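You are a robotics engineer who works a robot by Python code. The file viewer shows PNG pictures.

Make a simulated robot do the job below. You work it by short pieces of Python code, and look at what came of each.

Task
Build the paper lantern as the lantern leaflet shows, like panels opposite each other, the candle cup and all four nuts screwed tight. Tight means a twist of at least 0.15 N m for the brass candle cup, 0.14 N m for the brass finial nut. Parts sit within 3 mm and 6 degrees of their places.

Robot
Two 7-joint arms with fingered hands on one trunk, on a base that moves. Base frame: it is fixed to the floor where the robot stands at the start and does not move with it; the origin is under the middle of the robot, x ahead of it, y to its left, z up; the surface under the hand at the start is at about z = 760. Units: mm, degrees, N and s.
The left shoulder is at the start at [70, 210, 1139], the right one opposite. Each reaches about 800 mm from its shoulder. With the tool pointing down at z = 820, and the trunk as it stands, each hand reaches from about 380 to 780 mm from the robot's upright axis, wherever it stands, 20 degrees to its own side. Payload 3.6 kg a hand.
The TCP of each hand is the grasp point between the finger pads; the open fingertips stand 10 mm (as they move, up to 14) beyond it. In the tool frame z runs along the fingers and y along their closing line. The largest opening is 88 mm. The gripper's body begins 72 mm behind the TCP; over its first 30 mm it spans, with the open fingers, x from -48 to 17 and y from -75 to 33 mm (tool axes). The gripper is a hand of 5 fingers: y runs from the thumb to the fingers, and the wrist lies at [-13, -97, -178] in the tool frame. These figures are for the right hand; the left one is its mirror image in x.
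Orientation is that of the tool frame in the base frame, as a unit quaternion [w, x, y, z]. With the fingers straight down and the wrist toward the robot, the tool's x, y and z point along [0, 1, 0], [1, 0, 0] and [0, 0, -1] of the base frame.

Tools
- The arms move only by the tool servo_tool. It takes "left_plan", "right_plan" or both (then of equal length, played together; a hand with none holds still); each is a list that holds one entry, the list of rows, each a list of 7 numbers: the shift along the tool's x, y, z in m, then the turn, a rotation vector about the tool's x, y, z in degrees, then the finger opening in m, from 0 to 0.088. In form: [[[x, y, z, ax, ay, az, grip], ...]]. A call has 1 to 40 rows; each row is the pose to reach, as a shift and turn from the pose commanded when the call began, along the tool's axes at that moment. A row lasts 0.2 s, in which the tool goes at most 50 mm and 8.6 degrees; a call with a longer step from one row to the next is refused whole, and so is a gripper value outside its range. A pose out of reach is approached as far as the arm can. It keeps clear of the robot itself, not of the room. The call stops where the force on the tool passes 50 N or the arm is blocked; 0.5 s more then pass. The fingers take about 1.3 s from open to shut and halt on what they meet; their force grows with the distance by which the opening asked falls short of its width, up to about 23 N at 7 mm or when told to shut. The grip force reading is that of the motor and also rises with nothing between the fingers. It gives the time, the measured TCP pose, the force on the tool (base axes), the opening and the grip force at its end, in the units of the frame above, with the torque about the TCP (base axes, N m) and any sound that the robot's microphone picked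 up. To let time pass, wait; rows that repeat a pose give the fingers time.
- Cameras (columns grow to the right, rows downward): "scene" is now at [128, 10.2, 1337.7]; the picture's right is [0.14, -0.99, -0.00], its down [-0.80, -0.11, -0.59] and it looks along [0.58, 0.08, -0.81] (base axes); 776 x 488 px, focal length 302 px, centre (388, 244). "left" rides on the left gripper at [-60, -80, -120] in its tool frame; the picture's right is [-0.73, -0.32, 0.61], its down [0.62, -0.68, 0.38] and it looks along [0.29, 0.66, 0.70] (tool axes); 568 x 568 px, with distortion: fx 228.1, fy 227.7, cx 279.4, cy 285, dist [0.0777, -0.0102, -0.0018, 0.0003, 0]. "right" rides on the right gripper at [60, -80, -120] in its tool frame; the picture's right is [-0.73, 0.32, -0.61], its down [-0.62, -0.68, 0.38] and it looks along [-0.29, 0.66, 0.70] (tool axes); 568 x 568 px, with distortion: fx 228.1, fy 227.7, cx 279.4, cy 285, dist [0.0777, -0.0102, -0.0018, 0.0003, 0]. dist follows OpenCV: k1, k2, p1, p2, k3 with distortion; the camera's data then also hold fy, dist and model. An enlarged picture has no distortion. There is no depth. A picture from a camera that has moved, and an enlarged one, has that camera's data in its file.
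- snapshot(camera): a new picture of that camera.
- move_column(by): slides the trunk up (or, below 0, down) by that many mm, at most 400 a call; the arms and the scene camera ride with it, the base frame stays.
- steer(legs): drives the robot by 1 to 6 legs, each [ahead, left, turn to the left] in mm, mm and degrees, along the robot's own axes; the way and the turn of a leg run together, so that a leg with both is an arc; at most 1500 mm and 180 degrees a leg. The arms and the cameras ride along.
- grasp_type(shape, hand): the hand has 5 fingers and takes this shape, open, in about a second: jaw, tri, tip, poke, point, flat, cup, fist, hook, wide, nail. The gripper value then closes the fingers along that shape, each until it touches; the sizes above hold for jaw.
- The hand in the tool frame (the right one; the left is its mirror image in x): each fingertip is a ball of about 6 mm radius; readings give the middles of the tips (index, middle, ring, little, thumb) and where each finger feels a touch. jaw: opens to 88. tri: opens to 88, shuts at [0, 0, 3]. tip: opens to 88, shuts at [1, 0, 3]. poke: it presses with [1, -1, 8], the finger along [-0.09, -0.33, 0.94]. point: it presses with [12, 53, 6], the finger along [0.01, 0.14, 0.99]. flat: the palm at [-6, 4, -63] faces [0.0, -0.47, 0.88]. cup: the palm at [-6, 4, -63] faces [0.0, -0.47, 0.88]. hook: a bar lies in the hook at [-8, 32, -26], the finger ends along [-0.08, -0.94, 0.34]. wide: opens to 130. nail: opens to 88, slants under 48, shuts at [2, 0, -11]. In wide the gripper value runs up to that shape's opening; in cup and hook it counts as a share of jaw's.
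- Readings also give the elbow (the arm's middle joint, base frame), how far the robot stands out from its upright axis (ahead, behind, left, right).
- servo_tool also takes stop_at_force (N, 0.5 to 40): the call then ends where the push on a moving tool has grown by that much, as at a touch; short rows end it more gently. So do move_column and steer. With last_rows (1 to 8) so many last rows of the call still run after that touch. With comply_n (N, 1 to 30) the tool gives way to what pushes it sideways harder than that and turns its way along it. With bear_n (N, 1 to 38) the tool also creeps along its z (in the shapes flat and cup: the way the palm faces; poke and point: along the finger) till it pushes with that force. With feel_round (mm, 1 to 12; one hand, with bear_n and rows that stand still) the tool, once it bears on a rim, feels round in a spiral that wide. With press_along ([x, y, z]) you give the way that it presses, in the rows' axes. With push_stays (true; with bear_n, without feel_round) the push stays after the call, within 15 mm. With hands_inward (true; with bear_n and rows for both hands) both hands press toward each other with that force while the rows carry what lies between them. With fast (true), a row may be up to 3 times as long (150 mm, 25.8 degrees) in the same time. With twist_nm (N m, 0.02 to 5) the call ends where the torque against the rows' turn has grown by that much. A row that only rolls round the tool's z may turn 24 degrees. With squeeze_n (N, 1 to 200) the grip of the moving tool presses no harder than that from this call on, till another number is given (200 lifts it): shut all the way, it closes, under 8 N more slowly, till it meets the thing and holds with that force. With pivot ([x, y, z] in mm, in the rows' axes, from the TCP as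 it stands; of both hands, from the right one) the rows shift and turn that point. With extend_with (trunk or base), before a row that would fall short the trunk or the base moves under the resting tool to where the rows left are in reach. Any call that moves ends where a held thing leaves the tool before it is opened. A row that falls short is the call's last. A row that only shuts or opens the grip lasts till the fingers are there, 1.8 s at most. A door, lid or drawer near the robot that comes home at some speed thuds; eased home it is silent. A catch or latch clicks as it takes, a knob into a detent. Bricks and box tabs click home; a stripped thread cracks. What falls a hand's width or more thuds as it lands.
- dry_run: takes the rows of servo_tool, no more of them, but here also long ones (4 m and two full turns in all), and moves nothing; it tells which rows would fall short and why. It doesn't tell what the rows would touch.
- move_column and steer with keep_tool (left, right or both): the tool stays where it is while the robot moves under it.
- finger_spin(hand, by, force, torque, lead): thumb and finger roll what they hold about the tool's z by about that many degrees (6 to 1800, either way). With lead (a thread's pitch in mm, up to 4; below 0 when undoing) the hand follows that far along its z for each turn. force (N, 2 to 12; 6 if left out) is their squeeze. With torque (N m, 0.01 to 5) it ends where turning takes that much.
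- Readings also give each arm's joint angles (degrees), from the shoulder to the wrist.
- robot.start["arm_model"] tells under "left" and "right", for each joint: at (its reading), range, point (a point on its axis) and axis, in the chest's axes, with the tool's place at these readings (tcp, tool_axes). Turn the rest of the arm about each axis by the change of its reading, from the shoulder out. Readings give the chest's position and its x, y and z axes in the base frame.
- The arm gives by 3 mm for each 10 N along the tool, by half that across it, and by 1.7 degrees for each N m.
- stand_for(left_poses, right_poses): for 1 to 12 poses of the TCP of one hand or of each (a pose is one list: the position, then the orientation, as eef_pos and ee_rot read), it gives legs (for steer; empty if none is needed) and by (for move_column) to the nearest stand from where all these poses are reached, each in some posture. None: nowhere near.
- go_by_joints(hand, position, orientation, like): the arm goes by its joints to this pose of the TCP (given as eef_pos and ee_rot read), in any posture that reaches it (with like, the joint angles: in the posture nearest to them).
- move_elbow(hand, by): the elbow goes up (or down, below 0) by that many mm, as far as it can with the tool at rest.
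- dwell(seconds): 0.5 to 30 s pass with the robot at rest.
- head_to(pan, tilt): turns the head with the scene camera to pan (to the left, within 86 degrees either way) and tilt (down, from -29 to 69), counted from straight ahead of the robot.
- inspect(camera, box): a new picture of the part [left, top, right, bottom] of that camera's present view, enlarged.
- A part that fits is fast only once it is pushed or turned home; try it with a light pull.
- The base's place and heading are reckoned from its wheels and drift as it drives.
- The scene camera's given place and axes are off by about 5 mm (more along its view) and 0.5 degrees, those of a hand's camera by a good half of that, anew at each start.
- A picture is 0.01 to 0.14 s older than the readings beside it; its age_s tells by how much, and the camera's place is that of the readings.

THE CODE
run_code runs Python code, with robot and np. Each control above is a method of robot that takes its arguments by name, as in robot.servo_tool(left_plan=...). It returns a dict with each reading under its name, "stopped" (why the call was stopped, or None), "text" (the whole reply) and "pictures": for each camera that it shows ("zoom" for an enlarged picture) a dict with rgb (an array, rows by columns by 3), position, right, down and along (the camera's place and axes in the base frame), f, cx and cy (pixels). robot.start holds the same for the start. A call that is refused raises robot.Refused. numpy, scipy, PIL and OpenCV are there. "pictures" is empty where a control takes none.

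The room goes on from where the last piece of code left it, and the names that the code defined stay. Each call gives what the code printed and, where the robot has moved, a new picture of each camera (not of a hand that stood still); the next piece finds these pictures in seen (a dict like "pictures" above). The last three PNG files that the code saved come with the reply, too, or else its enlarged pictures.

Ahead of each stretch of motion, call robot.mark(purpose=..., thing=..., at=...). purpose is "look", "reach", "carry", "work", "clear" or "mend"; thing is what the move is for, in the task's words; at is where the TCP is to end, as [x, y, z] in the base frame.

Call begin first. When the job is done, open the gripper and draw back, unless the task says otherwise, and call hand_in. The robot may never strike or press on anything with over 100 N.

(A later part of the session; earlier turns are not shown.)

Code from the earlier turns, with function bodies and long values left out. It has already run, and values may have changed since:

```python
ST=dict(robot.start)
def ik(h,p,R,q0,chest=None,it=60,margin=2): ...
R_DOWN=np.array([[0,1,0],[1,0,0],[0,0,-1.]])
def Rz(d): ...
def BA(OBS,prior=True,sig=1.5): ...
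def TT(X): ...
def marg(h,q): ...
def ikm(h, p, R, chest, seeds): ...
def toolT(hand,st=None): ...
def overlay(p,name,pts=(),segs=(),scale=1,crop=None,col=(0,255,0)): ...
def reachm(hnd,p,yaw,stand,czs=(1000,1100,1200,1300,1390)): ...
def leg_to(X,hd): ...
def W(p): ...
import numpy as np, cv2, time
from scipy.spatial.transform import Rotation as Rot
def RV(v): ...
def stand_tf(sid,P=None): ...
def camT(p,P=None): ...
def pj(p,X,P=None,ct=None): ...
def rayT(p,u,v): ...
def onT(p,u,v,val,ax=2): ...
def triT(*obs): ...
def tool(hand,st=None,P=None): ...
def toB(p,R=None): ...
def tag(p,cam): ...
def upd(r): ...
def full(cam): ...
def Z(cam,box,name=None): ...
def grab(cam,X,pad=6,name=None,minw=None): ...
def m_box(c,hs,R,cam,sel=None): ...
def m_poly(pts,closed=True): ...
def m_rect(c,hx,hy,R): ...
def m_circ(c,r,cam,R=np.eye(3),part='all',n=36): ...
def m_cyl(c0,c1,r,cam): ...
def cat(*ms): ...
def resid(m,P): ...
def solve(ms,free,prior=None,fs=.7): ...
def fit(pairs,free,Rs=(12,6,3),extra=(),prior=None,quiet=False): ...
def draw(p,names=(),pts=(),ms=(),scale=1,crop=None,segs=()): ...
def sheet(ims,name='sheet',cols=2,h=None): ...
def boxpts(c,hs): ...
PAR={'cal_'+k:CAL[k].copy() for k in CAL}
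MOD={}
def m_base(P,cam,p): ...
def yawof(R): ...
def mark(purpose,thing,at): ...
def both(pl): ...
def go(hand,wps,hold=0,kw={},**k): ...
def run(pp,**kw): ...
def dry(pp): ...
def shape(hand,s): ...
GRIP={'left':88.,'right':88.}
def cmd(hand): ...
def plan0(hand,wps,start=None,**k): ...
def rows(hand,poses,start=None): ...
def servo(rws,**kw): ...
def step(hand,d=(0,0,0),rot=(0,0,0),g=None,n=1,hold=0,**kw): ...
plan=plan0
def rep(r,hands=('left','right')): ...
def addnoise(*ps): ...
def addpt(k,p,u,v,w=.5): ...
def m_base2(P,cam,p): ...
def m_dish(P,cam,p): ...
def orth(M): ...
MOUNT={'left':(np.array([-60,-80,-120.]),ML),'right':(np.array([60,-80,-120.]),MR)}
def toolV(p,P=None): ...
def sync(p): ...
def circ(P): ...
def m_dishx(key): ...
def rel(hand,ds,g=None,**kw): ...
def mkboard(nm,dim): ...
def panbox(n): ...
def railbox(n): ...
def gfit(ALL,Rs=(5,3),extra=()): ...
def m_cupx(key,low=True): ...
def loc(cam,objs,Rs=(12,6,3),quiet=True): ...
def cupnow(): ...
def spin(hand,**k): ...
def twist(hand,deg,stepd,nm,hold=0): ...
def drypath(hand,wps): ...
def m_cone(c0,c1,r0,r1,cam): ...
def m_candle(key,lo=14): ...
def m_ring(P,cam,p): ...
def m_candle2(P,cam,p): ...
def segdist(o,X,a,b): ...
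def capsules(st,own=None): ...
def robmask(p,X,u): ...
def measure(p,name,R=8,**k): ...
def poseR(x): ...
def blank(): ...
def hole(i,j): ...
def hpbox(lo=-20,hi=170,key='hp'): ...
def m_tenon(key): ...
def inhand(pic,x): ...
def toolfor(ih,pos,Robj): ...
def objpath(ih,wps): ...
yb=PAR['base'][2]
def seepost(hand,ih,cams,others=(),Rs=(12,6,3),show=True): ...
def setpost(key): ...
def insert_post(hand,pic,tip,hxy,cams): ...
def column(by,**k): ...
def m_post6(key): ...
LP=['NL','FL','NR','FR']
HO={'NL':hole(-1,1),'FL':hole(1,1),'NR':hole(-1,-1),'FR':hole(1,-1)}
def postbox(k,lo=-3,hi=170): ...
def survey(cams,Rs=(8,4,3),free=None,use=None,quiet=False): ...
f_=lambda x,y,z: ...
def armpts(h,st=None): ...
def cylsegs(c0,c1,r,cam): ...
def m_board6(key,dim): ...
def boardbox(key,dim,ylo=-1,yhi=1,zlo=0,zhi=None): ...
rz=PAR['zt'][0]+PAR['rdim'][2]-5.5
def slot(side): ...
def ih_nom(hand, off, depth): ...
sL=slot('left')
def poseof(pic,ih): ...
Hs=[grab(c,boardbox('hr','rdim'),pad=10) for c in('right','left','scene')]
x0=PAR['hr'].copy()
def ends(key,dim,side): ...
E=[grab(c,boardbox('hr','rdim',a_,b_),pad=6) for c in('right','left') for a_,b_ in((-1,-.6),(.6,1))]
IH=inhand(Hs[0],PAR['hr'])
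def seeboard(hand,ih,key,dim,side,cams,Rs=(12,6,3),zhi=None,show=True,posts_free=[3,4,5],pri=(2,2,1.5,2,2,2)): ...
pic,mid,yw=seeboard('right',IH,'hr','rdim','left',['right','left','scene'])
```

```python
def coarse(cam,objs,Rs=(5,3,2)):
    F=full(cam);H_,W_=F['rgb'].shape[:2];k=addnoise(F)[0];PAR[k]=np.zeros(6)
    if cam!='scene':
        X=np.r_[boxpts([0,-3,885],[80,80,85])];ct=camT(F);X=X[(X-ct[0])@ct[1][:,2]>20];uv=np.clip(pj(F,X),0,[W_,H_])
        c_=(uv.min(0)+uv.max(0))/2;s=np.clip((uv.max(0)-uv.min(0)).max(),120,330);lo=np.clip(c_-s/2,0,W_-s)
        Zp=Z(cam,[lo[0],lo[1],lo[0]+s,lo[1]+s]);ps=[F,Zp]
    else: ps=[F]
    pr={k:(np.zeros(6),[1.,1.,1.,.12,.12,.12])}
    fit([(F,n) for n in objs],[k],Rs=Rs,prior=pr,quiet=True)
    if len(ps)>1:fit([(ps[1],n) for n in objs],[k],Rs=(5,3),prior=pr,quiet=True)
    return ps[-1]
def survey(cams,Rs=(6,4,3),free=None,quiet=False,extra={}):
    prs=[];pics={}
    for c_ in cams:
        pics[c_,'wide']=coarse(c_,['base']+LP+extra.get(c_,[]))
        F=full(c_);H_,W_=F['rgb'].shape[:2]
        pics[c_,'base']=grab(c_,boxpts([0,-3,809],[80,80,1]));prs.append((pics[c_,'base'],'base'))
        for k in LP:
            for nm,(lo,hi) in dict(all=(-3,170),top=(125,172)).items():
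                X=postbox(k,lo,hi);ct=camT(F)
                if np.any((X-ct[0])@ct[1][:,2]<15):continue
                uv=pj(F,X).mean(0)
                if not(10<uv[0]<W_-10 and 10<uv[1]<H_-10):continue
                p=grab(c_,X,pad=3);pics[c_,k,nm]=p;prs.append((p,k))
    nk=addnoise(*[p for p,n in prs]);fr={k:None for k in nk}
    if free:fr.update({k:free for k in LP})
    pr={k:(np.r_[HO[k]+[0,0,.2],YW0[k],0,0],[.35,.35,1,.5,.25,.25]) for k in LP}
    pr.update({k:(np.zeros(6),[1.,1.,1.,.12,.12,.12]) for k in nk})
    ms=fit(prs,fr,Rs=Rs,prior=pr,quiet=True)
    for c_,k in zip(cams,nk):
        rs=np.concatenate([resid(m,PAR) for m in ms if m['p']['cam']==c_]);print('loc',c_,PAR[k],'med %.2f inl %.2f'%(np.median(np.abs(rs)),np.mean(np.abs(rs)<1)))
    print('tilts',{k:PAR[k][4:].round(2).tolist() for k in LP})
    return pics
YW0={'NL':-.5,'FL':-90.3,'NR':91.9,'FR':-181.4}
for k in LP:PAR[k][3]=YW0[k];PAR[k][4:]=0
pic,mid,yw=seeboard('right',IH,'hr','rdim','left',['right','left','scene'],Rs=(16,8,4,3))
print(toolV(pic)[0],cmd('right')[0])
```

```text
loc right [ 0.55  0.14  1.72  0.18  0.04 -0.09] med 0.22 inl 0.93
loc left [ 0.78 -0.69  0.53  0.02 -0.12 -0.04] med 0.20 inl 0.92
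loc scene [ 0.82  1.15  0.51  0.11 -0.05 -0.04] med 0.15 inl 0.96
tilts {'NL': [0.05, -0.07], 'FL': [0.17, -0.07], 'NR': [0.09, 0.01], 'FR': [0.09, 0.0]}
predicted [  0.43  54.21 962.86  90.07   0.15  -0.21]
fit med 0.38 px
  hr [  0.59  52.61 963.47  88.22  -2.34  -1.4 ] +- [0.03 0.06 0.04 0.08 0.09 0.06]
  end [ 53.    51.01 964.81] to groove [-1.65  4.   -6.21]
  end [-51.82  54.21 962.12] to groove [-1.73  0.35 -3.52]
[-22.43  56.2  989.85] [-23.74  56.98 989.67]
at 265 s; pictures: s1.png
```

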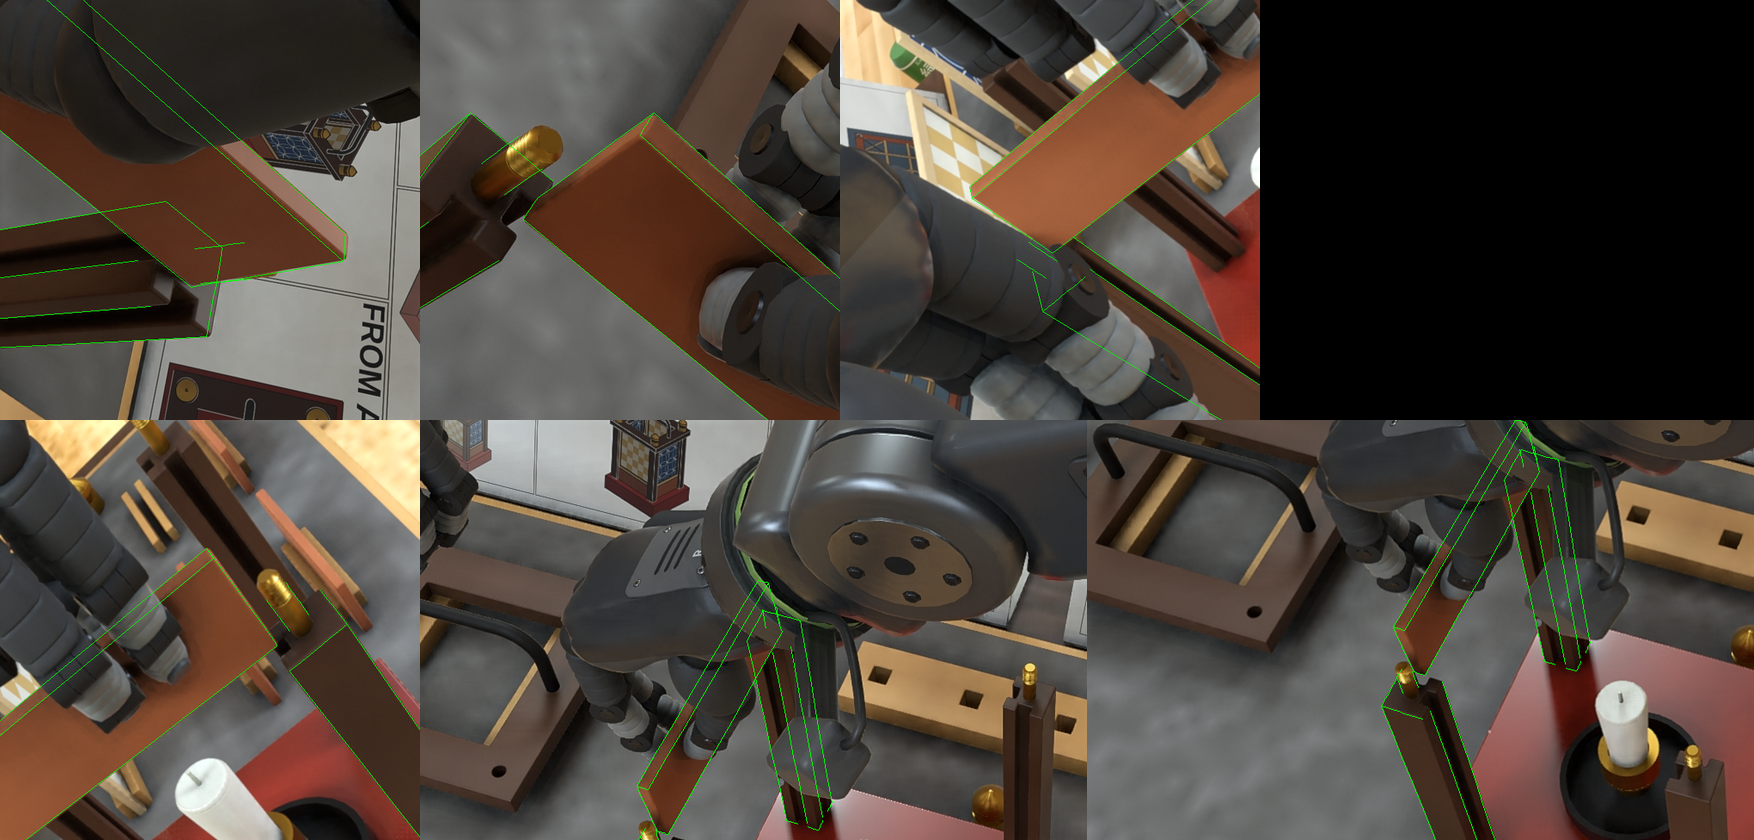

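```python
IH=inhand(pic,PAR['hr']);sync(pic)
def boardrows(hand,ih,mid,yw,zs,tilt=(0,0),first=None):
    ps=[]
    for z in zs:
        p,R=toolfor(ih,np.r_[mid[:2],z],RV([tilt[0],tilt[1],0])@Rz(yw));ps.append((p,R,GRIP[hand]))
    return ps
ps=boardrows('right',IH,mid,yw,[963,962,959.5,956.5,953,950],tilt=(-1,0))
r=run({'right':ps},stop_at_force=3)
pic,mid,yw=seeboard('right',IH,'hr','rdim','left',['right','left','scene'],Rs=(16,8,4,3))
print(toolV(pic)[0],cmd('right')[0])
```

```text
visual-cmd [ 1.31 -0.78  0.18] [ 0.15 -0.21 -0.13]
t 266.7 stopped: None
  > right_touch: [[7.2, 2.2, 3.6], [-7.8, 0.8, 2.9], -, -, [-0.3, -4.3, 1.9]]
  > right joints allow a turn about the tool's z of: [0.0, 0.0]
  right T [-23.22  56.04 977.3 ] yaw 93.7 z [0.019, 0.076, -0.997] F [-0.99 -0.39  0.6 ] M [ 0.01 -0.   -0.03] w 1.1 gf 10.1 q [90.3, 0.1, -115.9, 83.0, 93.6, -22.7, -1.9] chest z 1284.7
   read-cmd [ 0.32 -0.92  0.27 -0.37 -0.41 -0.09]
loc right [-0.5  -1.57 -0.1   0.06  0.06 -0.15] med 0.21 inl 0.96
loc left [ 0.81 -0.49  0.73  0.06 -0.11 -0.03] med 0.23 inl 0.92
loc scene [ 0.89  0.95  0.01  0.1  -0.06 -0.05] med 0.16 inl 0.97
tilts {'NL': [-0.01, -0.01], 'FL': [-0.01, -0.02], 'NR': [0.1, 0.02], 'FR': [0.12, -0.03]}
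predicted [ -0.51  55.17 949.87  90.25  -1.09  -0.35]
fit med 0.40 px
  hr [ -0.01  55.24 950.43  90.92  -0.82  -0.21] +- [0.03 0.06 0.04 0.08 0.08 0.07]
  end [ 52.43  56.09 950.61] to groove [-0.95 -0.65  7.99]
  end [-52.45  54.4  950.25] to groove [-0.96  0.34  8.35]
[-23.12  57.39 976.76] [-23.54  56.96 977.03]
at 267 s; pictures: scene, right, s1.png
```

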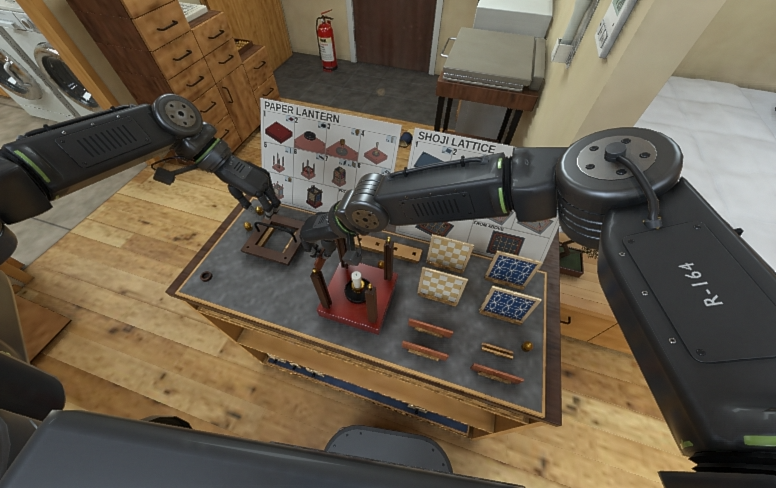

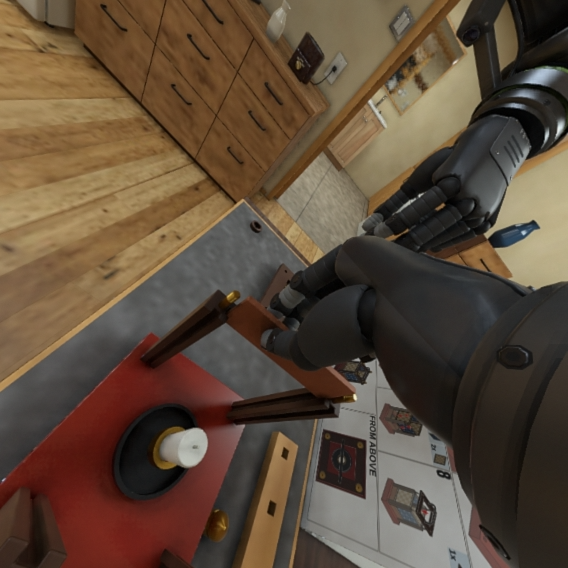

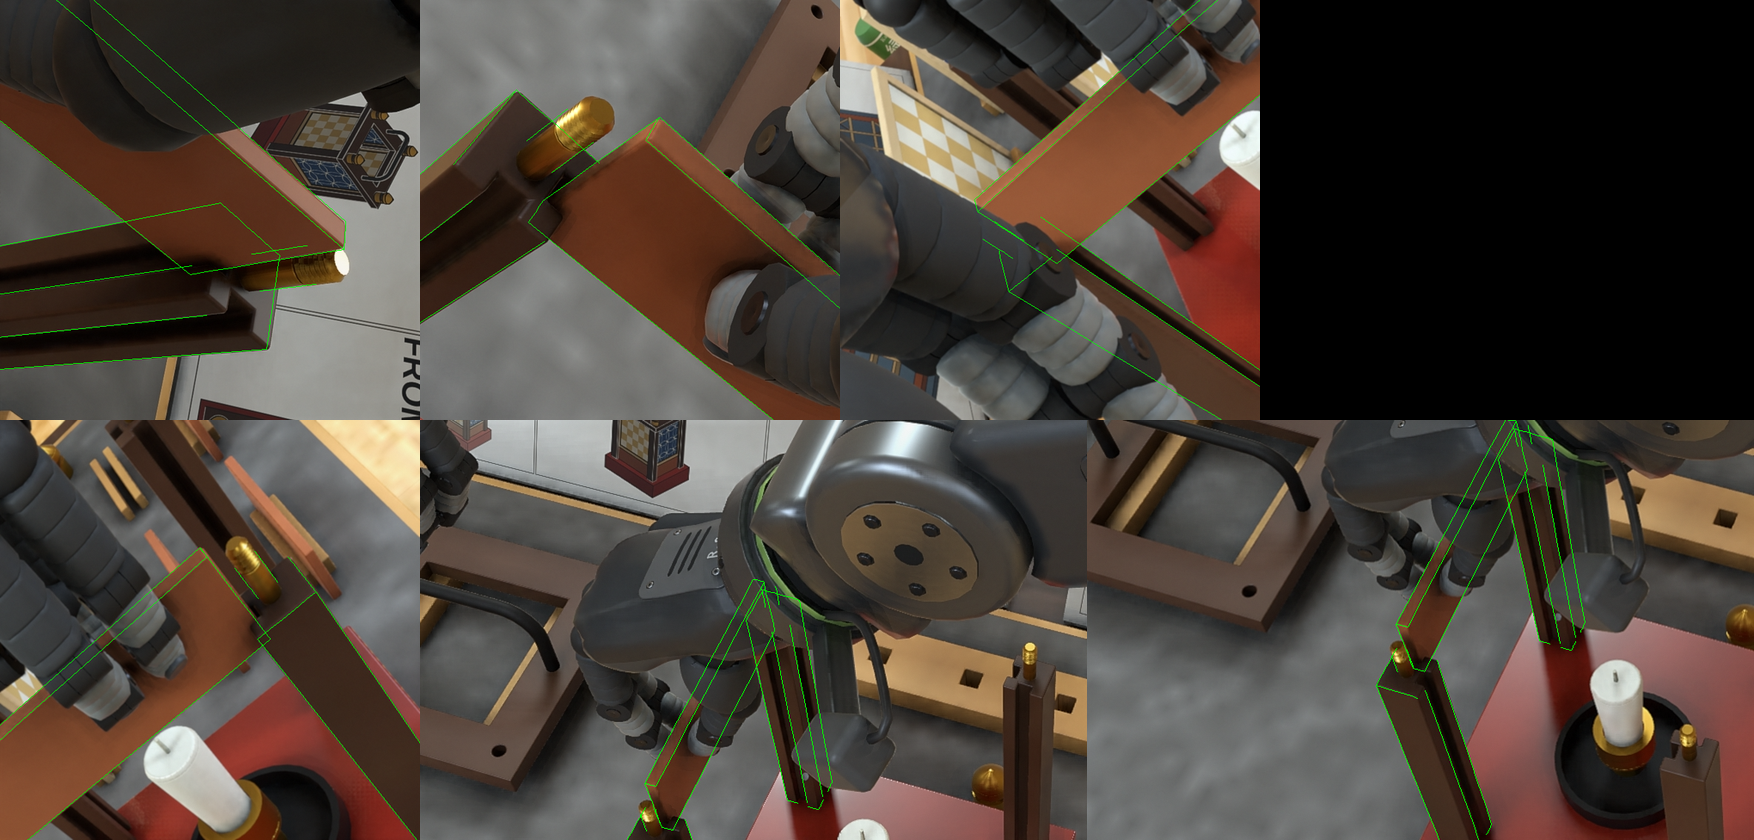

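```python
def surf_cyl(c0,c1,r,n=20,m=5):
    ax=(c1-c0)/np.linalg.norm(c1-c0);Rr=Rot.align_vectors([ax],[[0,0,1]])[0].as_matrix();a=np.arange(n)*2*np.pi/n
    ring=np.c_[np.cos(a),np.sin(a),0*a]@Rr.T
    rr=np.broadcast_to(r,(2,))
    return np.concatenate([c0+(c1-c0)*t+ring*(rr[0]+(rr[1]-rr[0])*t) for t in np.linspace(0,1,m)]+[c0+ring*rr[0]/2,c1+ring*rr[1]/2])
def robotpts(h,P,R,q0=None,g=5,chest=None):
    sx=1 if h=='right' else -1;f=lambda x,y,z:P+R@np.array([x*sx,y,z],float);hx=R@np.array([0,.605,.796]);j7=f(-12.5,-64.3,-133.7);w=f(-12.5,-97.6,-177.4)
    pB,RB=toB(P,R);C=np.array(ST['chest axes']).T;ch=np.array(ST['chest position'] if chest is None else chest)
    q,e=ik(h,C.T@(pB-ch),C.T@RB,ST[h+'_joint angles'] if q0 is None else q0,[0,0,0],margin=0)
    st=dict(ST);st[h+'_joint angles']=q;st['chest position']=ch;pts,axs=armpts(h,st)
    al=R@MOUNT[h][1][:,2];cp=f(60,-80,-120)
    parts={'cam':surf_cyl(cp+al*2,cp-al*27,17),'bracket':surf_cyl(cp-al*12,f(15,-72,-138),9),'flange':surf_cyl(j7-hx*5,j7+hx*30,35),'block':surf_cyl(j7-hx*28,j7-hx*5,42),
      'j6':surf_cyl(w-axs[5]*36,w+axs[5]*36,34),'forearm':surf_cyl(w,w+(pts[3]-w)*.8,40,m=12),
      'thumb':np.r_[surf_cyl(f(-3,-42-g*.1,-85),f(-1,-35-g*.25,-45),[15,13]),surf_cyl(f(-1,-35-g*.25,-45),f(0,-9-g/2,4),[10,8])],
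      'palm':np.array([f(x,y,z) for x in np.linspace(-48,18,6) for y,z in[(-70,-100),(-55,-80),(-30,-72),(0,-62),(33,-72),(20,-100),(-20,-120)]]),
      'fingers':np.concatenate([surf_cyl(f(x,22,-68),f(x,32+g*.3,-35),9,m=3) for x in(10,-7,-24,-39)]+[surf_cyl(f(x,32+g*.3,-35),f(x,7+g/2,3),8) for x in(7,-7)])}
    return parts,q,e
def boxd(X,c,hs):
    d=np.abs(X-c)-hs;return np.linalg.norm(np.maximum(d,0),axis=1)+np.minimum(d.max(1),0)
def cyld(X,c,r,z0,z1):
    d=np.c_[np.linalg.norm(X[:,:2]-c[:2],axis=1)-r,np.abs(X[:,2]-(z0+z1)/2)-(z1-z0)/2];return np.linalg.norm(np.maximum(d,0),axis=1)+np.minimum(d.max(1),0)
OBST={'candle':lambda X:np.minimum(cyld(X,np.array([-.4,-3.2]),11.5,830,887.5),cyld(X,np.array([-.4,-3.2]),1,880,895))}
for k in LP:OBST[k]=lambda X,k=k:np.minimum(boxd(X,HO[k]+[0,0,74.7],np.array([9,9,74.7])),cyld(X,HO[k],3,950,979))
def clearance(h,poses,obst=None,g=5,lim=25,chest=None):
    best={};q=None
    for P,R in poses:
        parts,q,e=robotpts(h,P,R,q,g,chest)
        for pn,X in parts.items():
            for on,fn in (obst or OBST).items():
                d=fn(X).min()
                if d<best.get((pn,on),1e9):best[pn,on]=d
    print('ik',q.round(0),round(e,1),{'%s-%s'%k:round(v) for k,v in sorted(best.items(),key=lambda kv:kv[1]) if v<lim})
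P,R=toolV(pic)
clearance('right',[(P+[0,0,-z],R) for z in(40,80,110,125,141)])
clearance('right',[(P+[0,0,-z],R) for z in(141,)],g=18)
R2=RV([-3,1,0])@R
clearance('right',[(P+[0,0,-z],R2) for z in(40,80,110,125,141)],g=18)
dry({'right':[(P+[0,0,-z],R,0) for z in(30,60,90,120,141)]});blank()
```

```text
ik [  68.   -5. -116.   60.   98.  -19.  -26.] 0.0 {'cam-NR': 1, 'thumb-candle': 3, 'bracket-NR': 4, 'palm-NL': 7, 'fingers-NL': 8, 'j6-NR': 9, 'block-NR': 10, 'forearm-NR': 16, 'palm-candle': 17, 'thumb-NL': 20, 'flange-NR': 21, 'block-FR': 23, 'palm-FL': 25}
ik [  69.   -6. -117.   60.  101.  -18.  -26.] 0.0 {'thumb-candle': 1, 'cam-NR': 1, 'bracket-NR': 4, 'palm-NL': 7, 'fingers-NL': 9, 'block-NR': 10, 'j6-NR': 10, 'forearm-NR': 16, 'palm-candle': 17, 'flange-NR': 21, 'thumb-NL': 21, 'block-FR': 23, 'palm-FL': 25}
ik [  68.   -7. -115.   58.  100.  -23.  -26.] 0.0 {'thumb-candle': 1, 'cam-NR': 4, 'palm-NL': 9, 'fingers-NL': 12, 'bracket-NR': 12, 'block-NR': 17, 'j6-NR': 18, 'palm-candle': 20, 'thumb-NL': 21, 'palm-FL': 23, 'forearm-NR': 24}
dry: every row is in reach
right fingertips at the last pose, as now bent (base frame): [[407.0, 42.0, 833.0], [421.0, 48.0, 833.0], [436.0, 40.0, 891.0], [446.0, 42.0, 895.0], [418.0, 33.0, 833.0]]
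at 267 s; pictures: scene, blank.png
```

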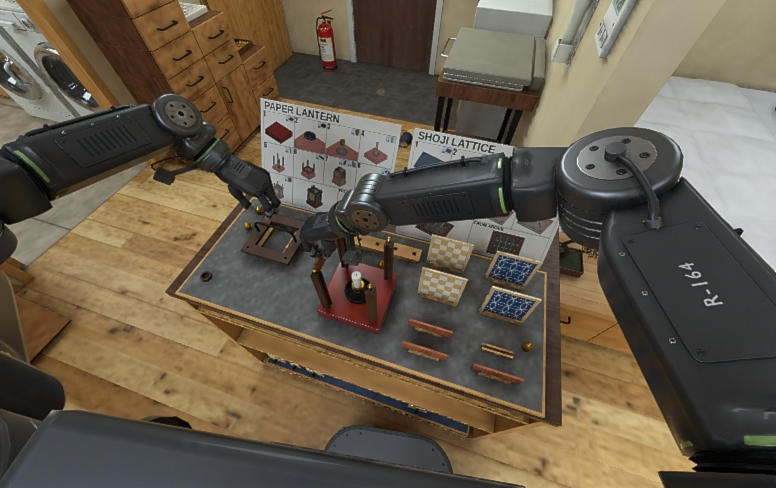

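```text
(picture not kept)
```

```python
pv=P+R@np.array([0,-1.3,2.7])
def tilted(rot,z):
    Q=RV(rot);return pv+Q@(P-pv)+[0,0,-z],Q@R
for rot in [(-5,0,-2),(-7,0,-2.5),(-7,-2,-2.5),(-8,-2,-3),(-7,2,-3)]:
    print(rot);clearance('right',[tilted(rot,z) for z in(80,110,125,135,141)],g=14,lim=16)
blank()
```

```text
(-5, 0, -2)
ik [  71.   -9. -120.   59.   96.  -22.  -16.] 0.2 {'thumb-candle': 6, 'palm-NL': 8, 'cam-NR': 12, 'fingers-NL': 13}
(-7, 0, -2.5)
ik [  71.  -10. -121.   58.   96.  -23.  -15.] 0.2 {'thumb-candle': 8, 'palm-NL': 8, 'fingers-NL': 13, 'flange-NL': 16}
(-7, -2, -2.5)
ik [  73.  -11. -124.   59.   93.  -21.   -9.] 0.2 {'palm-NL': 4, 'thumb-candle': 9, 'flange-NL': 13, 'fingers-NL': 13}
(-8, -2, -3)
ik [  73.  -12. -124.   59.   92.  -22.   -8.] 0.1 {'palm-NL': 3, 'thumb-candle': 10, 'flange-NL': 11, 'fingers-NL': 14}
(-7, 2, -3)
ik [  70.  -10. -118.   56.   99.  -25.  -18.] 0.2 {'thumb-candle': 7, 'palm-NL': 10, 'fingers-NL': 14, 'cam-NR': 16}
at 267 s; pictures: blank.png
```

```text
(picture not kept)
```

```python
IH=inhand(pic,PAR['hr']);sync(pic)
rot=np.array([-6,.5,-2.5]);zs=list(np.arange(8,137,8.))+[139.5,141.5,143.5]
ps=[]
for z in zs:
    fr=np.clip((z-25)/60,0,1);p,R_=tilted(rot*fr,z);ps.append((p+np.array([-.7,-.2,0])*min(1,z/25),R_,0))
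r=run({'right':ps},stop_at_force=5)
SV=survey(['right','left','scene'],free=[3,4,5])
PAR['hr']=np.r_[sL,90.3,0,0]
Hs=[grab(c,boardbox('hr','rdim'),pad=14) for c in('right','left','scene')]
print(toolV(Hs[0])[0])
sheet([draw(p,['hr']) for p in Hs],'s1',cols=3)
```

```text
visual-cmd [ 0.42  0.43 -0.27] [-0.09 -0.35  0.01]
t 273.7 stopped: stopped in row 20 (right hand): the force on the tool changed by as much as was asked; the commanded pose now lies on the row's line, as far along as the tool got
  > right_touch: [[7.0, 1.2, 3.3], [-7.9, 0.8, 4.0], -, -, [-0.8, -4.1, 1.9]]
  > right joints allow a turn about the tool's z of: [0.0, -30.0]
  > stopped in row 20 (right hand): the force on the tool changed by as much as was asked; the commanded pose now lies on the row's line, as far along as the tool got
  right T [-24.66  56.76 836.5 ] yaw 91.5 z [0.006, -0.023, -1.0] F [0.17 0.47 1.2 ] M [-0.01 -0.02  0.03] w 1.4 gf 9.9 q [57.1, -4.8, -95.5, 58.8, 72.8, -37.0, -18.3] chest z 1288.7
loc right [ 0.59  0.19  1.81 -0.02 -0.04  0.13] med 0.17 inl 0.87
loc left [ 0.6   0.02  1.32  0.1  -0.04  0.02] med 0.23 inl 0.92
loc scene [ 0.66  0.79  1.    0.07 -0.02  0.05] med 0.21 inl 0.93
tilts {'NL': [-0.47, -0.1], 'FL': [-0.58, 0.11], 'NR': [0.08, 0.01], 'FR': [-0.01, -0.08]}
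[-24.86  57.63 836.09]
at 274 s; pictures: scene, right, s1.png
```

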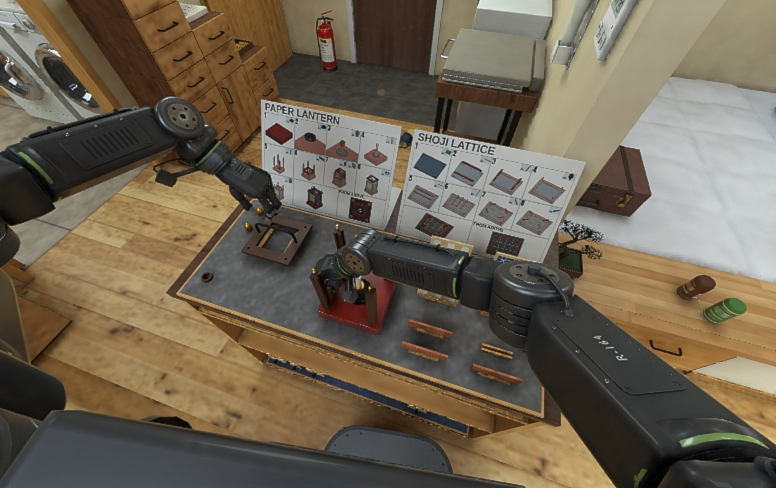

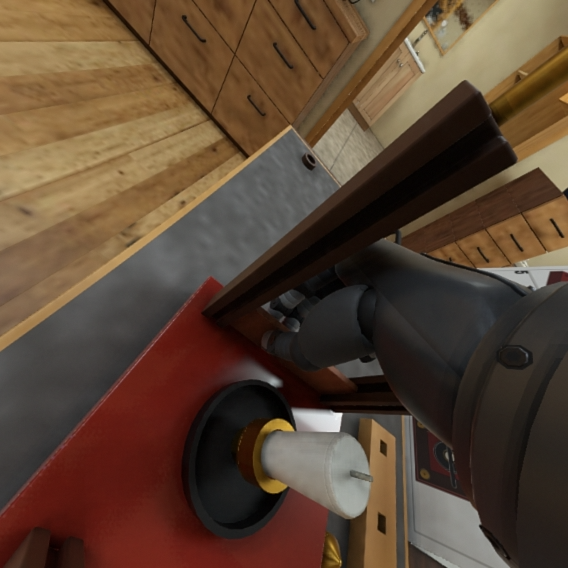

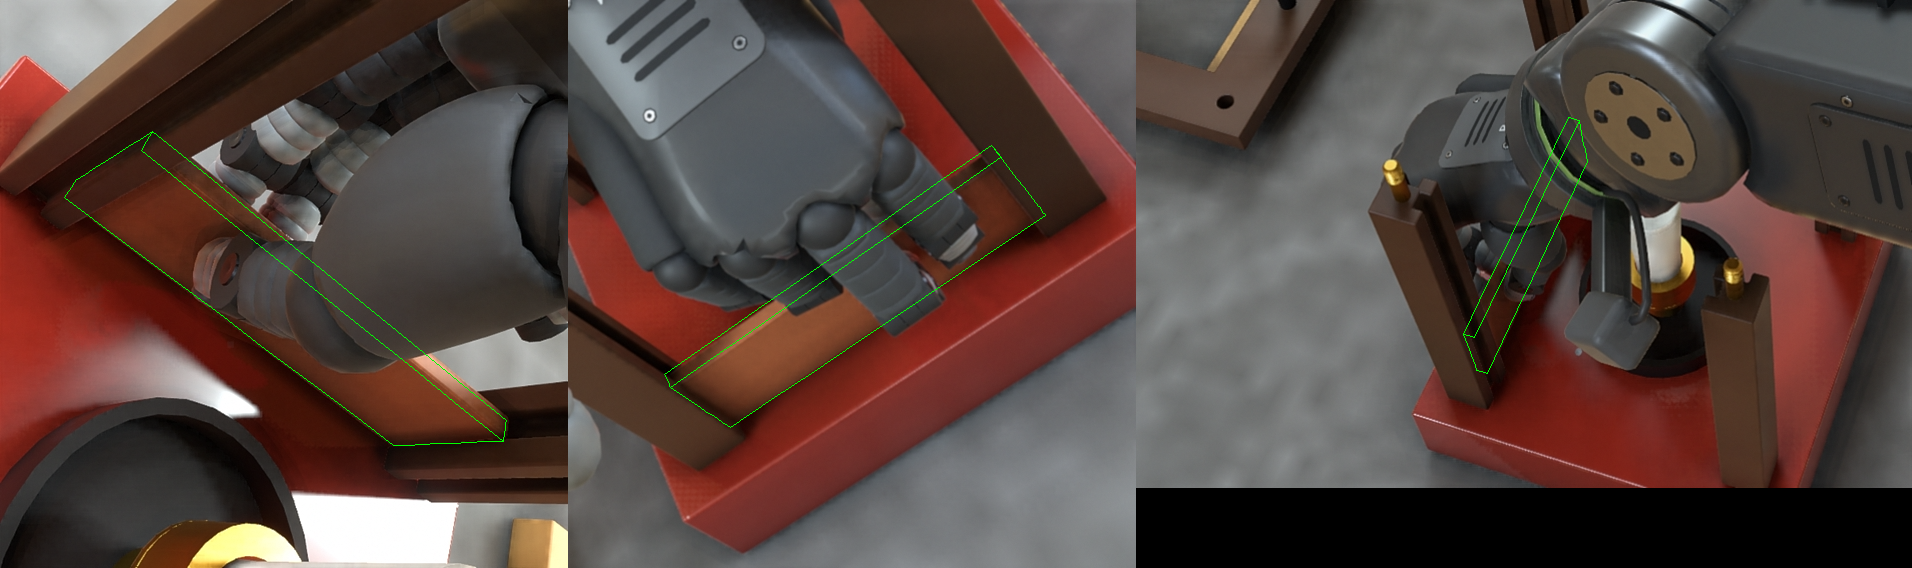

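```python
PAR['rL']=np.r_[sL,90.3,0,0];MOD['rL']=m_board6('rL','rdim')
sync(Hs[0]);p0,R0_=cmd('right')
mark('clear','rail',p0+[0,0,165])
ps=[(p0,R0_,15)];GRIP['right']=15
ps+=plan('right',[(p0+[0,0,165],None,15)],v=30)
r=run({'right':ps})
tg=np.array([PAR['rail3'][0]+1.2,PAR['rail3'][1]+12,rz])
mark('reach','rail',tg)
pp={'right':plan('right',[((-15,-100,1010),80,20),((-35,-270,965),40,24),(tg+[0,0,75],2,24),(tg+[0,0,18],.4,22)],v=42,w=7.5,rnd=14)}
dry(pp);r=run(pp)
L=loc('right',['rail3','rail1','rail0']);print(toolV(L['rail3'])[0],tg)
SV=survey(['left','scene'],free=[3,4,5])
sheet([draw(L['rail3'],['rail3']),draw(SV['left','wide'],['rL']+LP)],'s2')
```

```text
visual-cmd [-0.19  0.87 -0.41] [ 0.03  0.07 -0.04]
t 276.7 stopped: None
  > right joints allow a turn about the tool's z of: [90.0, -60.0]
  right T [-24.03  56.75 997.3 ] yaw 91.5 z [0.006, -0.023, -1.0] F [ 0.37 -0.45  0.8 ] M [ 0.02 -0.02  0.  ] w 15.2 gf 0.0 q [69.8, 1.7, -85.4, 81.8, 70.5, -55.1, -2.7] chest z 1289.3
   read-cmd [ 0.83 -0.88 -3.79 -0.03 -0.07  0.04]
dry: every row is in reach
right fingertips at the last pose, as now bent (base frame): [[501.0, -347.0, 815.0], [507.0, -360.0, 814.0], [492.0, -380.0, 865.0], [494.0, -389.0, 870.0], [478.0, -363.0, 816.0]]
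t 281.5 stopped: None
  > right joints allow a turn about the tool's z of: [10.0, -90.0]
  right T [ -84.53 -343.38  817.4 ] yaw 0.2 z [-0.001, 0.002, -1.0] F [-0.03 -0.09  0.7 ] M [ 0.   -0.02  0.  ] w 22.8 gf 0.0 q [22.1, 56.8, -84.4, 124.5, -10.6, -73.2, 99.0] chest z 1288.9
   read-cmd [-2.34 -0.61 -0.38  0.09  0.07 -0.18]
loc right [-1.13  0.04  0.17  0.02 -0.14 -0.11] +- [0.15 0.17 0.19 0.06 0.06 0.02] med 0.20 inl 0.98
[ -84.52 -344.19  816.8 ] [ -82.2  -342.77  799.78]
loc left [ 0.31 -0.1   1.39  0.1  -0.03 -0.  ] med 0.14 inl 0.94
loc scene [ 0.76  0.85 -0.19  0.1  -0.05 -0.02] med 0.15 inl 0.98
tilts {'NL': [-0.03, -0.04], 'FL': [0.07, 0.06], 'NR': [-0.11, 0.08], 'FR': [0.07, -0.02]}
at 281 s; pictures: scene, right, s2.png
```

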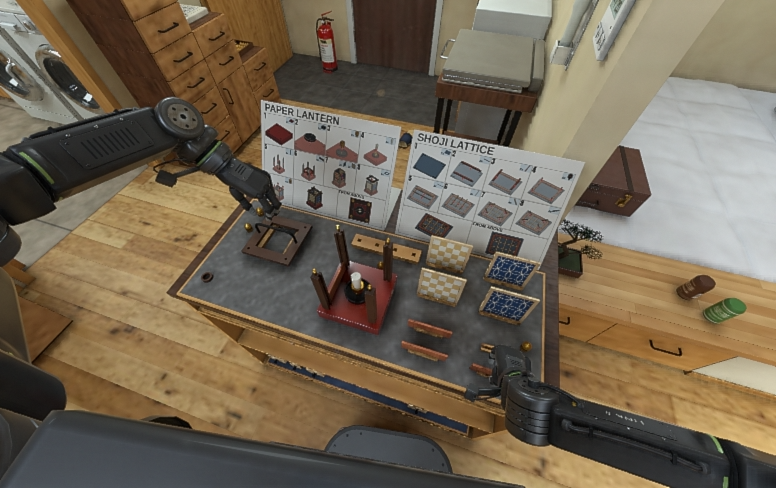

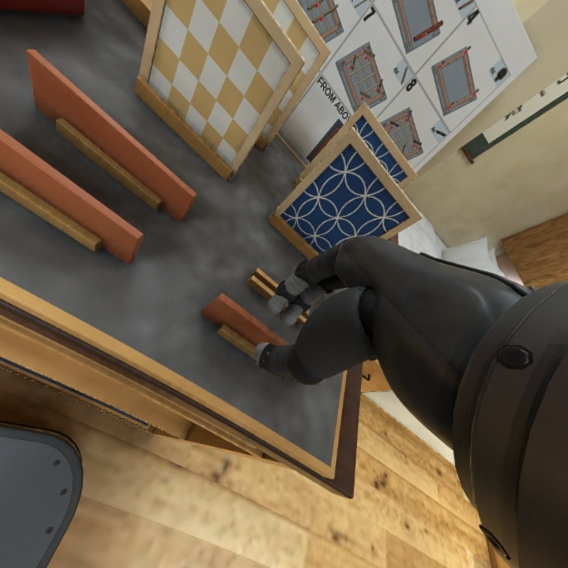

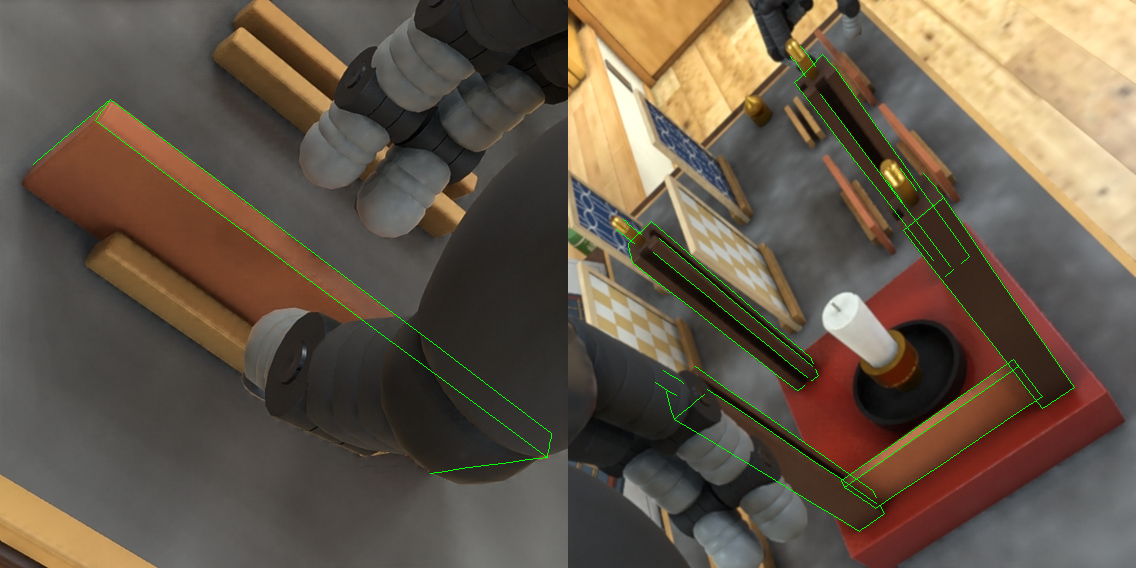

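```python
sync(L['rail3'])
ps=plan('right',[(tg,.4,18)],v=10)
r=run({'right':ps+[(ps[-1][0],ps[-1][1],0)]*2},squeeze_n=10);print(ST['right_fingertips'])
def ih_nom(off,depth,tilt=3.5): 
    Q=RV([0,tilt,0]);return (np.array([off,-1.5-(depth-3)*np.sin(np.radians(tilt)),depth]),R_DOWN.T@Q)
IH=ih_nom(-12,27.7);sR=slot('right')
mark('carry','rail',toolfor(IH,sR,Rz(yb+90))[0])
p0=cmd('right')[0]
wp=[(p0+[0,0,25],None,None),(p0+[15,5,115],6,None)]+objpath(IH,[((-25,-240,975),55),((-1,-110,1003),88),(sR+[0,0,190],yb+90),(sR+[0,0,176],yb+90)])
pp={'right':plan('right',wp,v=36,w=7,rnd=8)};dry(pp);r=run(pp)
pic,mid,yw=seeboard('right',IH,'hr','rdim','right',['right','left','scene'],Rs=(24,14,8,4,3),pri=(3,3,2,3,3,3))
```

```text
visual-cmd [-2.32 -1.42 -0.99] [ 0.04  0.17 -0.06]
t 284.3 stopped: None
  > left_mean force: [0.2, -0.01, -0.19]
  > right_mean force: [0.02, -0.19, 0.17]
  > right_touch: [[6.8, 2.2, 2.4], [-6.9, 1.5, 3.1], -, -, [0.0, -2.7, 2.6]]
  > right joints allow a turn about the tool's z of: [10.0, -90.0]
  right T [ -79.8  -342.29  800.3 ] yaw 0.2 z [-0.002, -0.001, -1.0] F [ 0.39 -0.99  0.5 ] M [-0.03  0.    0.02] w 0.9 gf 9.9 q [21.4, 55.2, -84.4, 120.8, -11.5, -71.1, 99.5] chest z 1288.9
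   read-cmd [ 2.39  0.48  0.52 -0.07  0.09 -0.18]
[[7.5, 6.4, 2.6], [-6.9, 5.6, 4.2], [-21.1, -6.5, -49.7], [-30.4, -7.0, -55.1], [-0.1, -6.4, 2.0]]
dry: every row is in reach
right fingertips at the last pose, as now bent (base frame): [[456.0, -62.0, 1011.0], [469.0, -58.0, 1010.0], [487.0, -67.0, 1064.0], [496.0, -65.0, 1069.0], [467.0, -72.0, 1012.0]]
t 288.6 stopped: None
  > right_touch: [[7.0, 2.6, 3.0], [-7.0, 1.0, 2.7], -, -, [0.8, -3.5, 3.2]]
  > right joints allow a turn about the tool's z of: [150.0, -100.0]
  right T [ -10.62  -60.15 1014.  ] yaw 90.3 z [0.002, 0.062, -0.998] F [ 0.21 -0.92 -0.2 ] M [ 0.03  0.03 -0.02] w 0.7 gf 9.4 q [69.1, 26.2, -84.0, 104.8, 73.1, -50.9, -3.6] chest z 1289.8
   read-cmd [ 1.52 -0.14  0.97  0.08 -0.16 -0.11]
loc right [-0.58  0.06  0.87  0.2   0.01 -0.01] med 0.22 inl 0.90
loc left [ 0.67  0.21  1.24  0.13 -0.06 -0.04] med 0.15 inl 0.95
loc scene [ 1.    0.73 -0.07  0.09 -0.09 -0.05] med 0.17 inl 0.97
tilts {'NL': [0.05, -0.03], 'FL': [0.07, 0.04], 'NR': [0.15, 0.06], 'FR': [0.18, 0.04]}
predicted [  1.73 -62.06 985.8   90.33   0.23  -0.11]
fit med 0.50 px
  hr [  0.97 -63.39 985.24  85.76   0.92   0.99] +- [0.03 0.05 0.03 0.07 0.08 0.04]
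  end [ 53.27 -67.25 984.28] to groove [ -0.81   5.91 -25.68]
  end [-51.33 -59.52 986.2 ] to groove [ -1.12  -2.47 -27.6 ]
at 289 s; pictures: scene, right, s1.png
```

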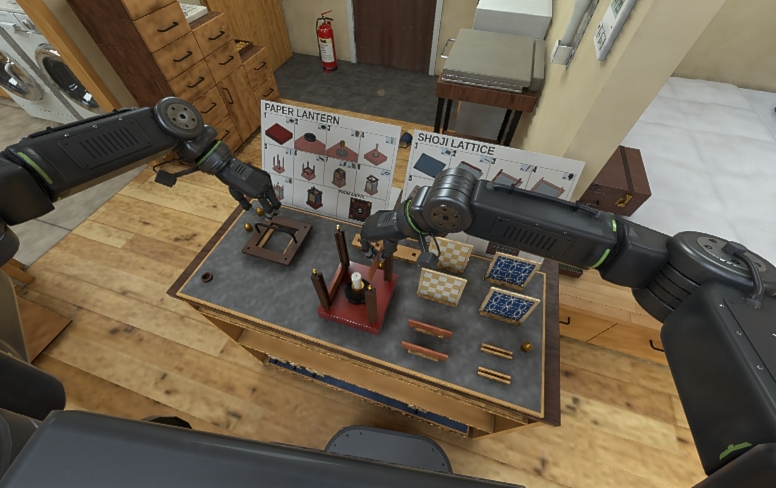

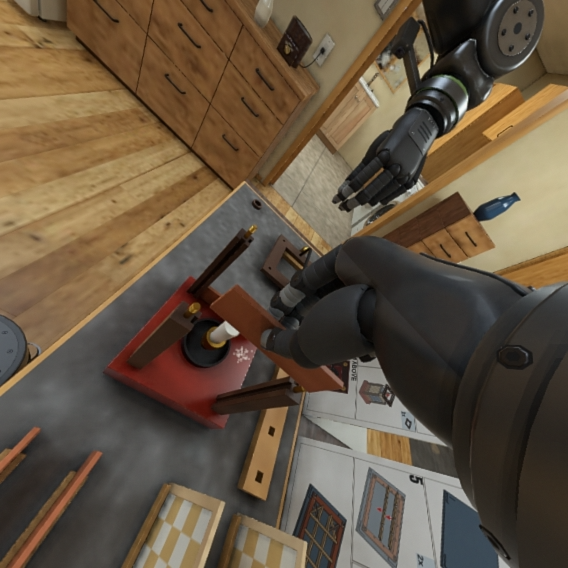

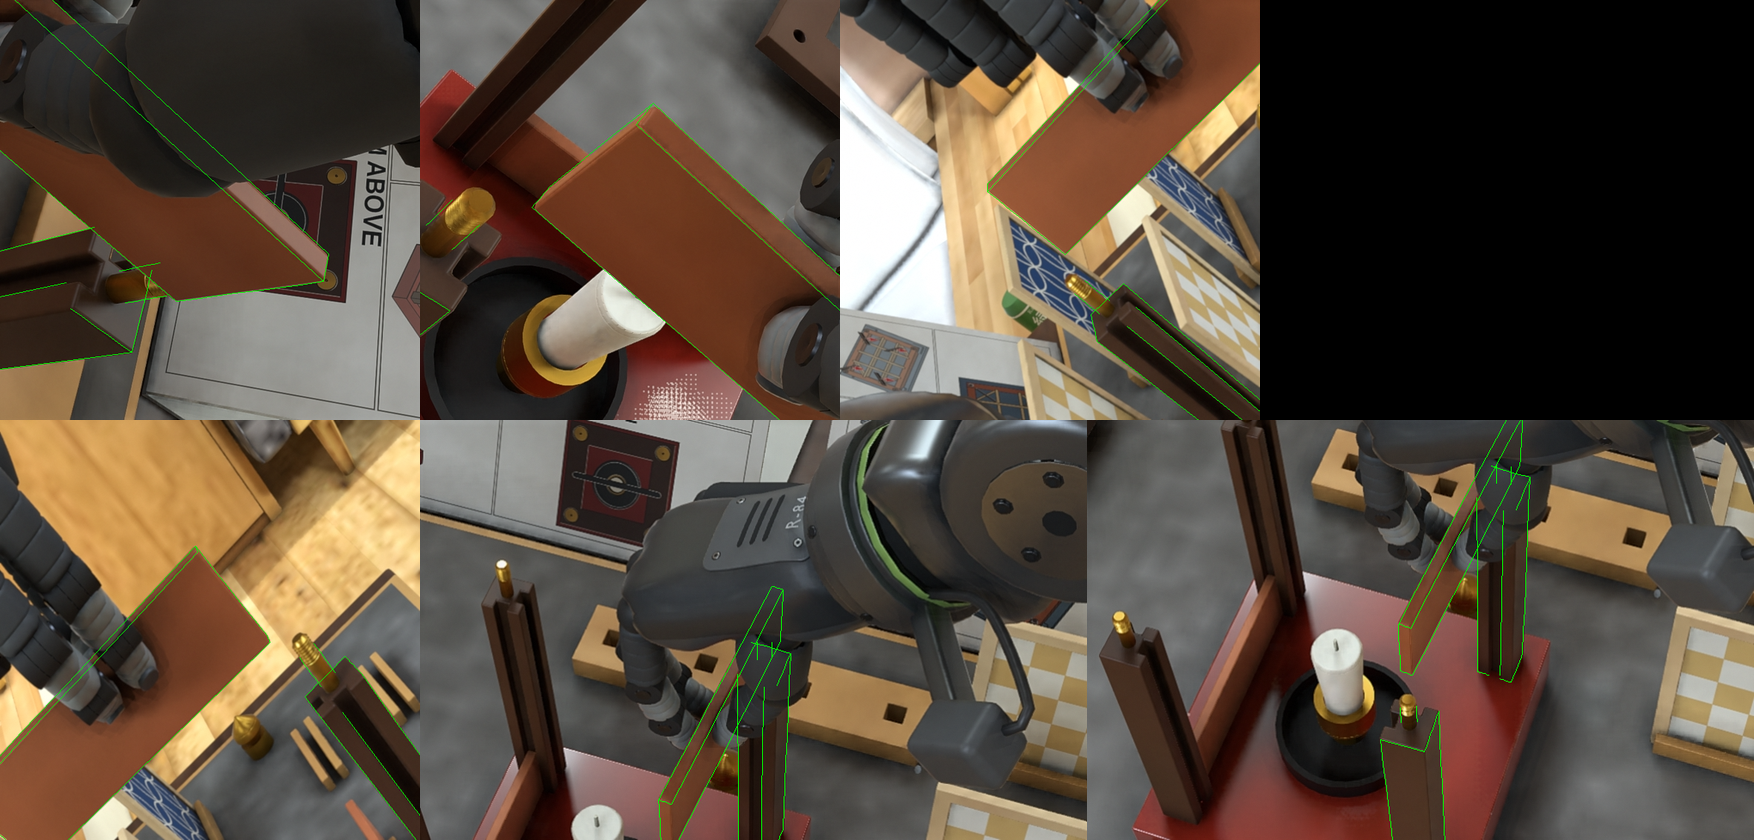

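```python
IH=inhand(pic,PAR['hr']);sync(pic)
r=run({'right':plan('right',objpath(IH,[(mid+[0,0,21],yw),(mid+[0,0,4],yw)]),v=8,w=2.5,rnd=3)})
pic,mid,yw=seeboard('right',IH,'hr','rdim','right',['right','left','scene'],Rs=(20,10,5,3))
```

```text
visual-cmd [ 1.81 -0.92  0.58] [ 0.23 -0.11 -0.06]
t 290.9 stopped: None
  > right_touch: [[6.7, 2.3, 3.1], [-7.2, 1.5, 3.2], -, -, [0.1, -2.0, 2.9]]
  > right joints allow a turn about the tool's z of: [60.0, -100.0]
  right T [-12.71 -58.56 989.5 ] yaw 94.9 z [0.018, 0.048, -0.999] F [-0.38 -0.18 -0.1 ] M [-0.01  0.03 -0.03] w 0.2 gf 9.8 q [68.6, 24.8, -86.7, 101.7, 75.2, -48.7, -10.6] chest z 1287.5
   read-cmd [-0.73  1.15 -1.23 -0.12 -0.19 -0.11]
loc right [-0.93  0.01  1.21  0.12  0.01  0.  ] med 0.17 inl 0.91
loc left [ 0.67 -0.13  1.17  0.12 -0.09 -0.03] med 0.15 inl 0.94
loc scene [ 0.82  0.78  0.    0.09 -0.06 -0.07] med 0.16 inl 0.97
tilts {'NL': [0.01, -0.05], 'FL': [0.05, 0.0], 'NR': [0.05, 0.04], 'FR': [0.14, -0.01]}
predicted [ -0.94 -59.27 961.06  90.28   0.08  -0.12]
fit med 0.38 px
  hr [ -0.79 -58.47 960.87  90.71   1.44  -0.22] +- [0.03 0.05 0.03 0.07 0.08 0.05]
  end [ 51.66 -57.82 961.08] to groove [ 0.7  -3.41 -2.48]
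  end [-53.23 -59.11 960.65] to groove [ 0.69 -2.64 -2.05]
at 291 s; pictures: scene, right, s1.png
```

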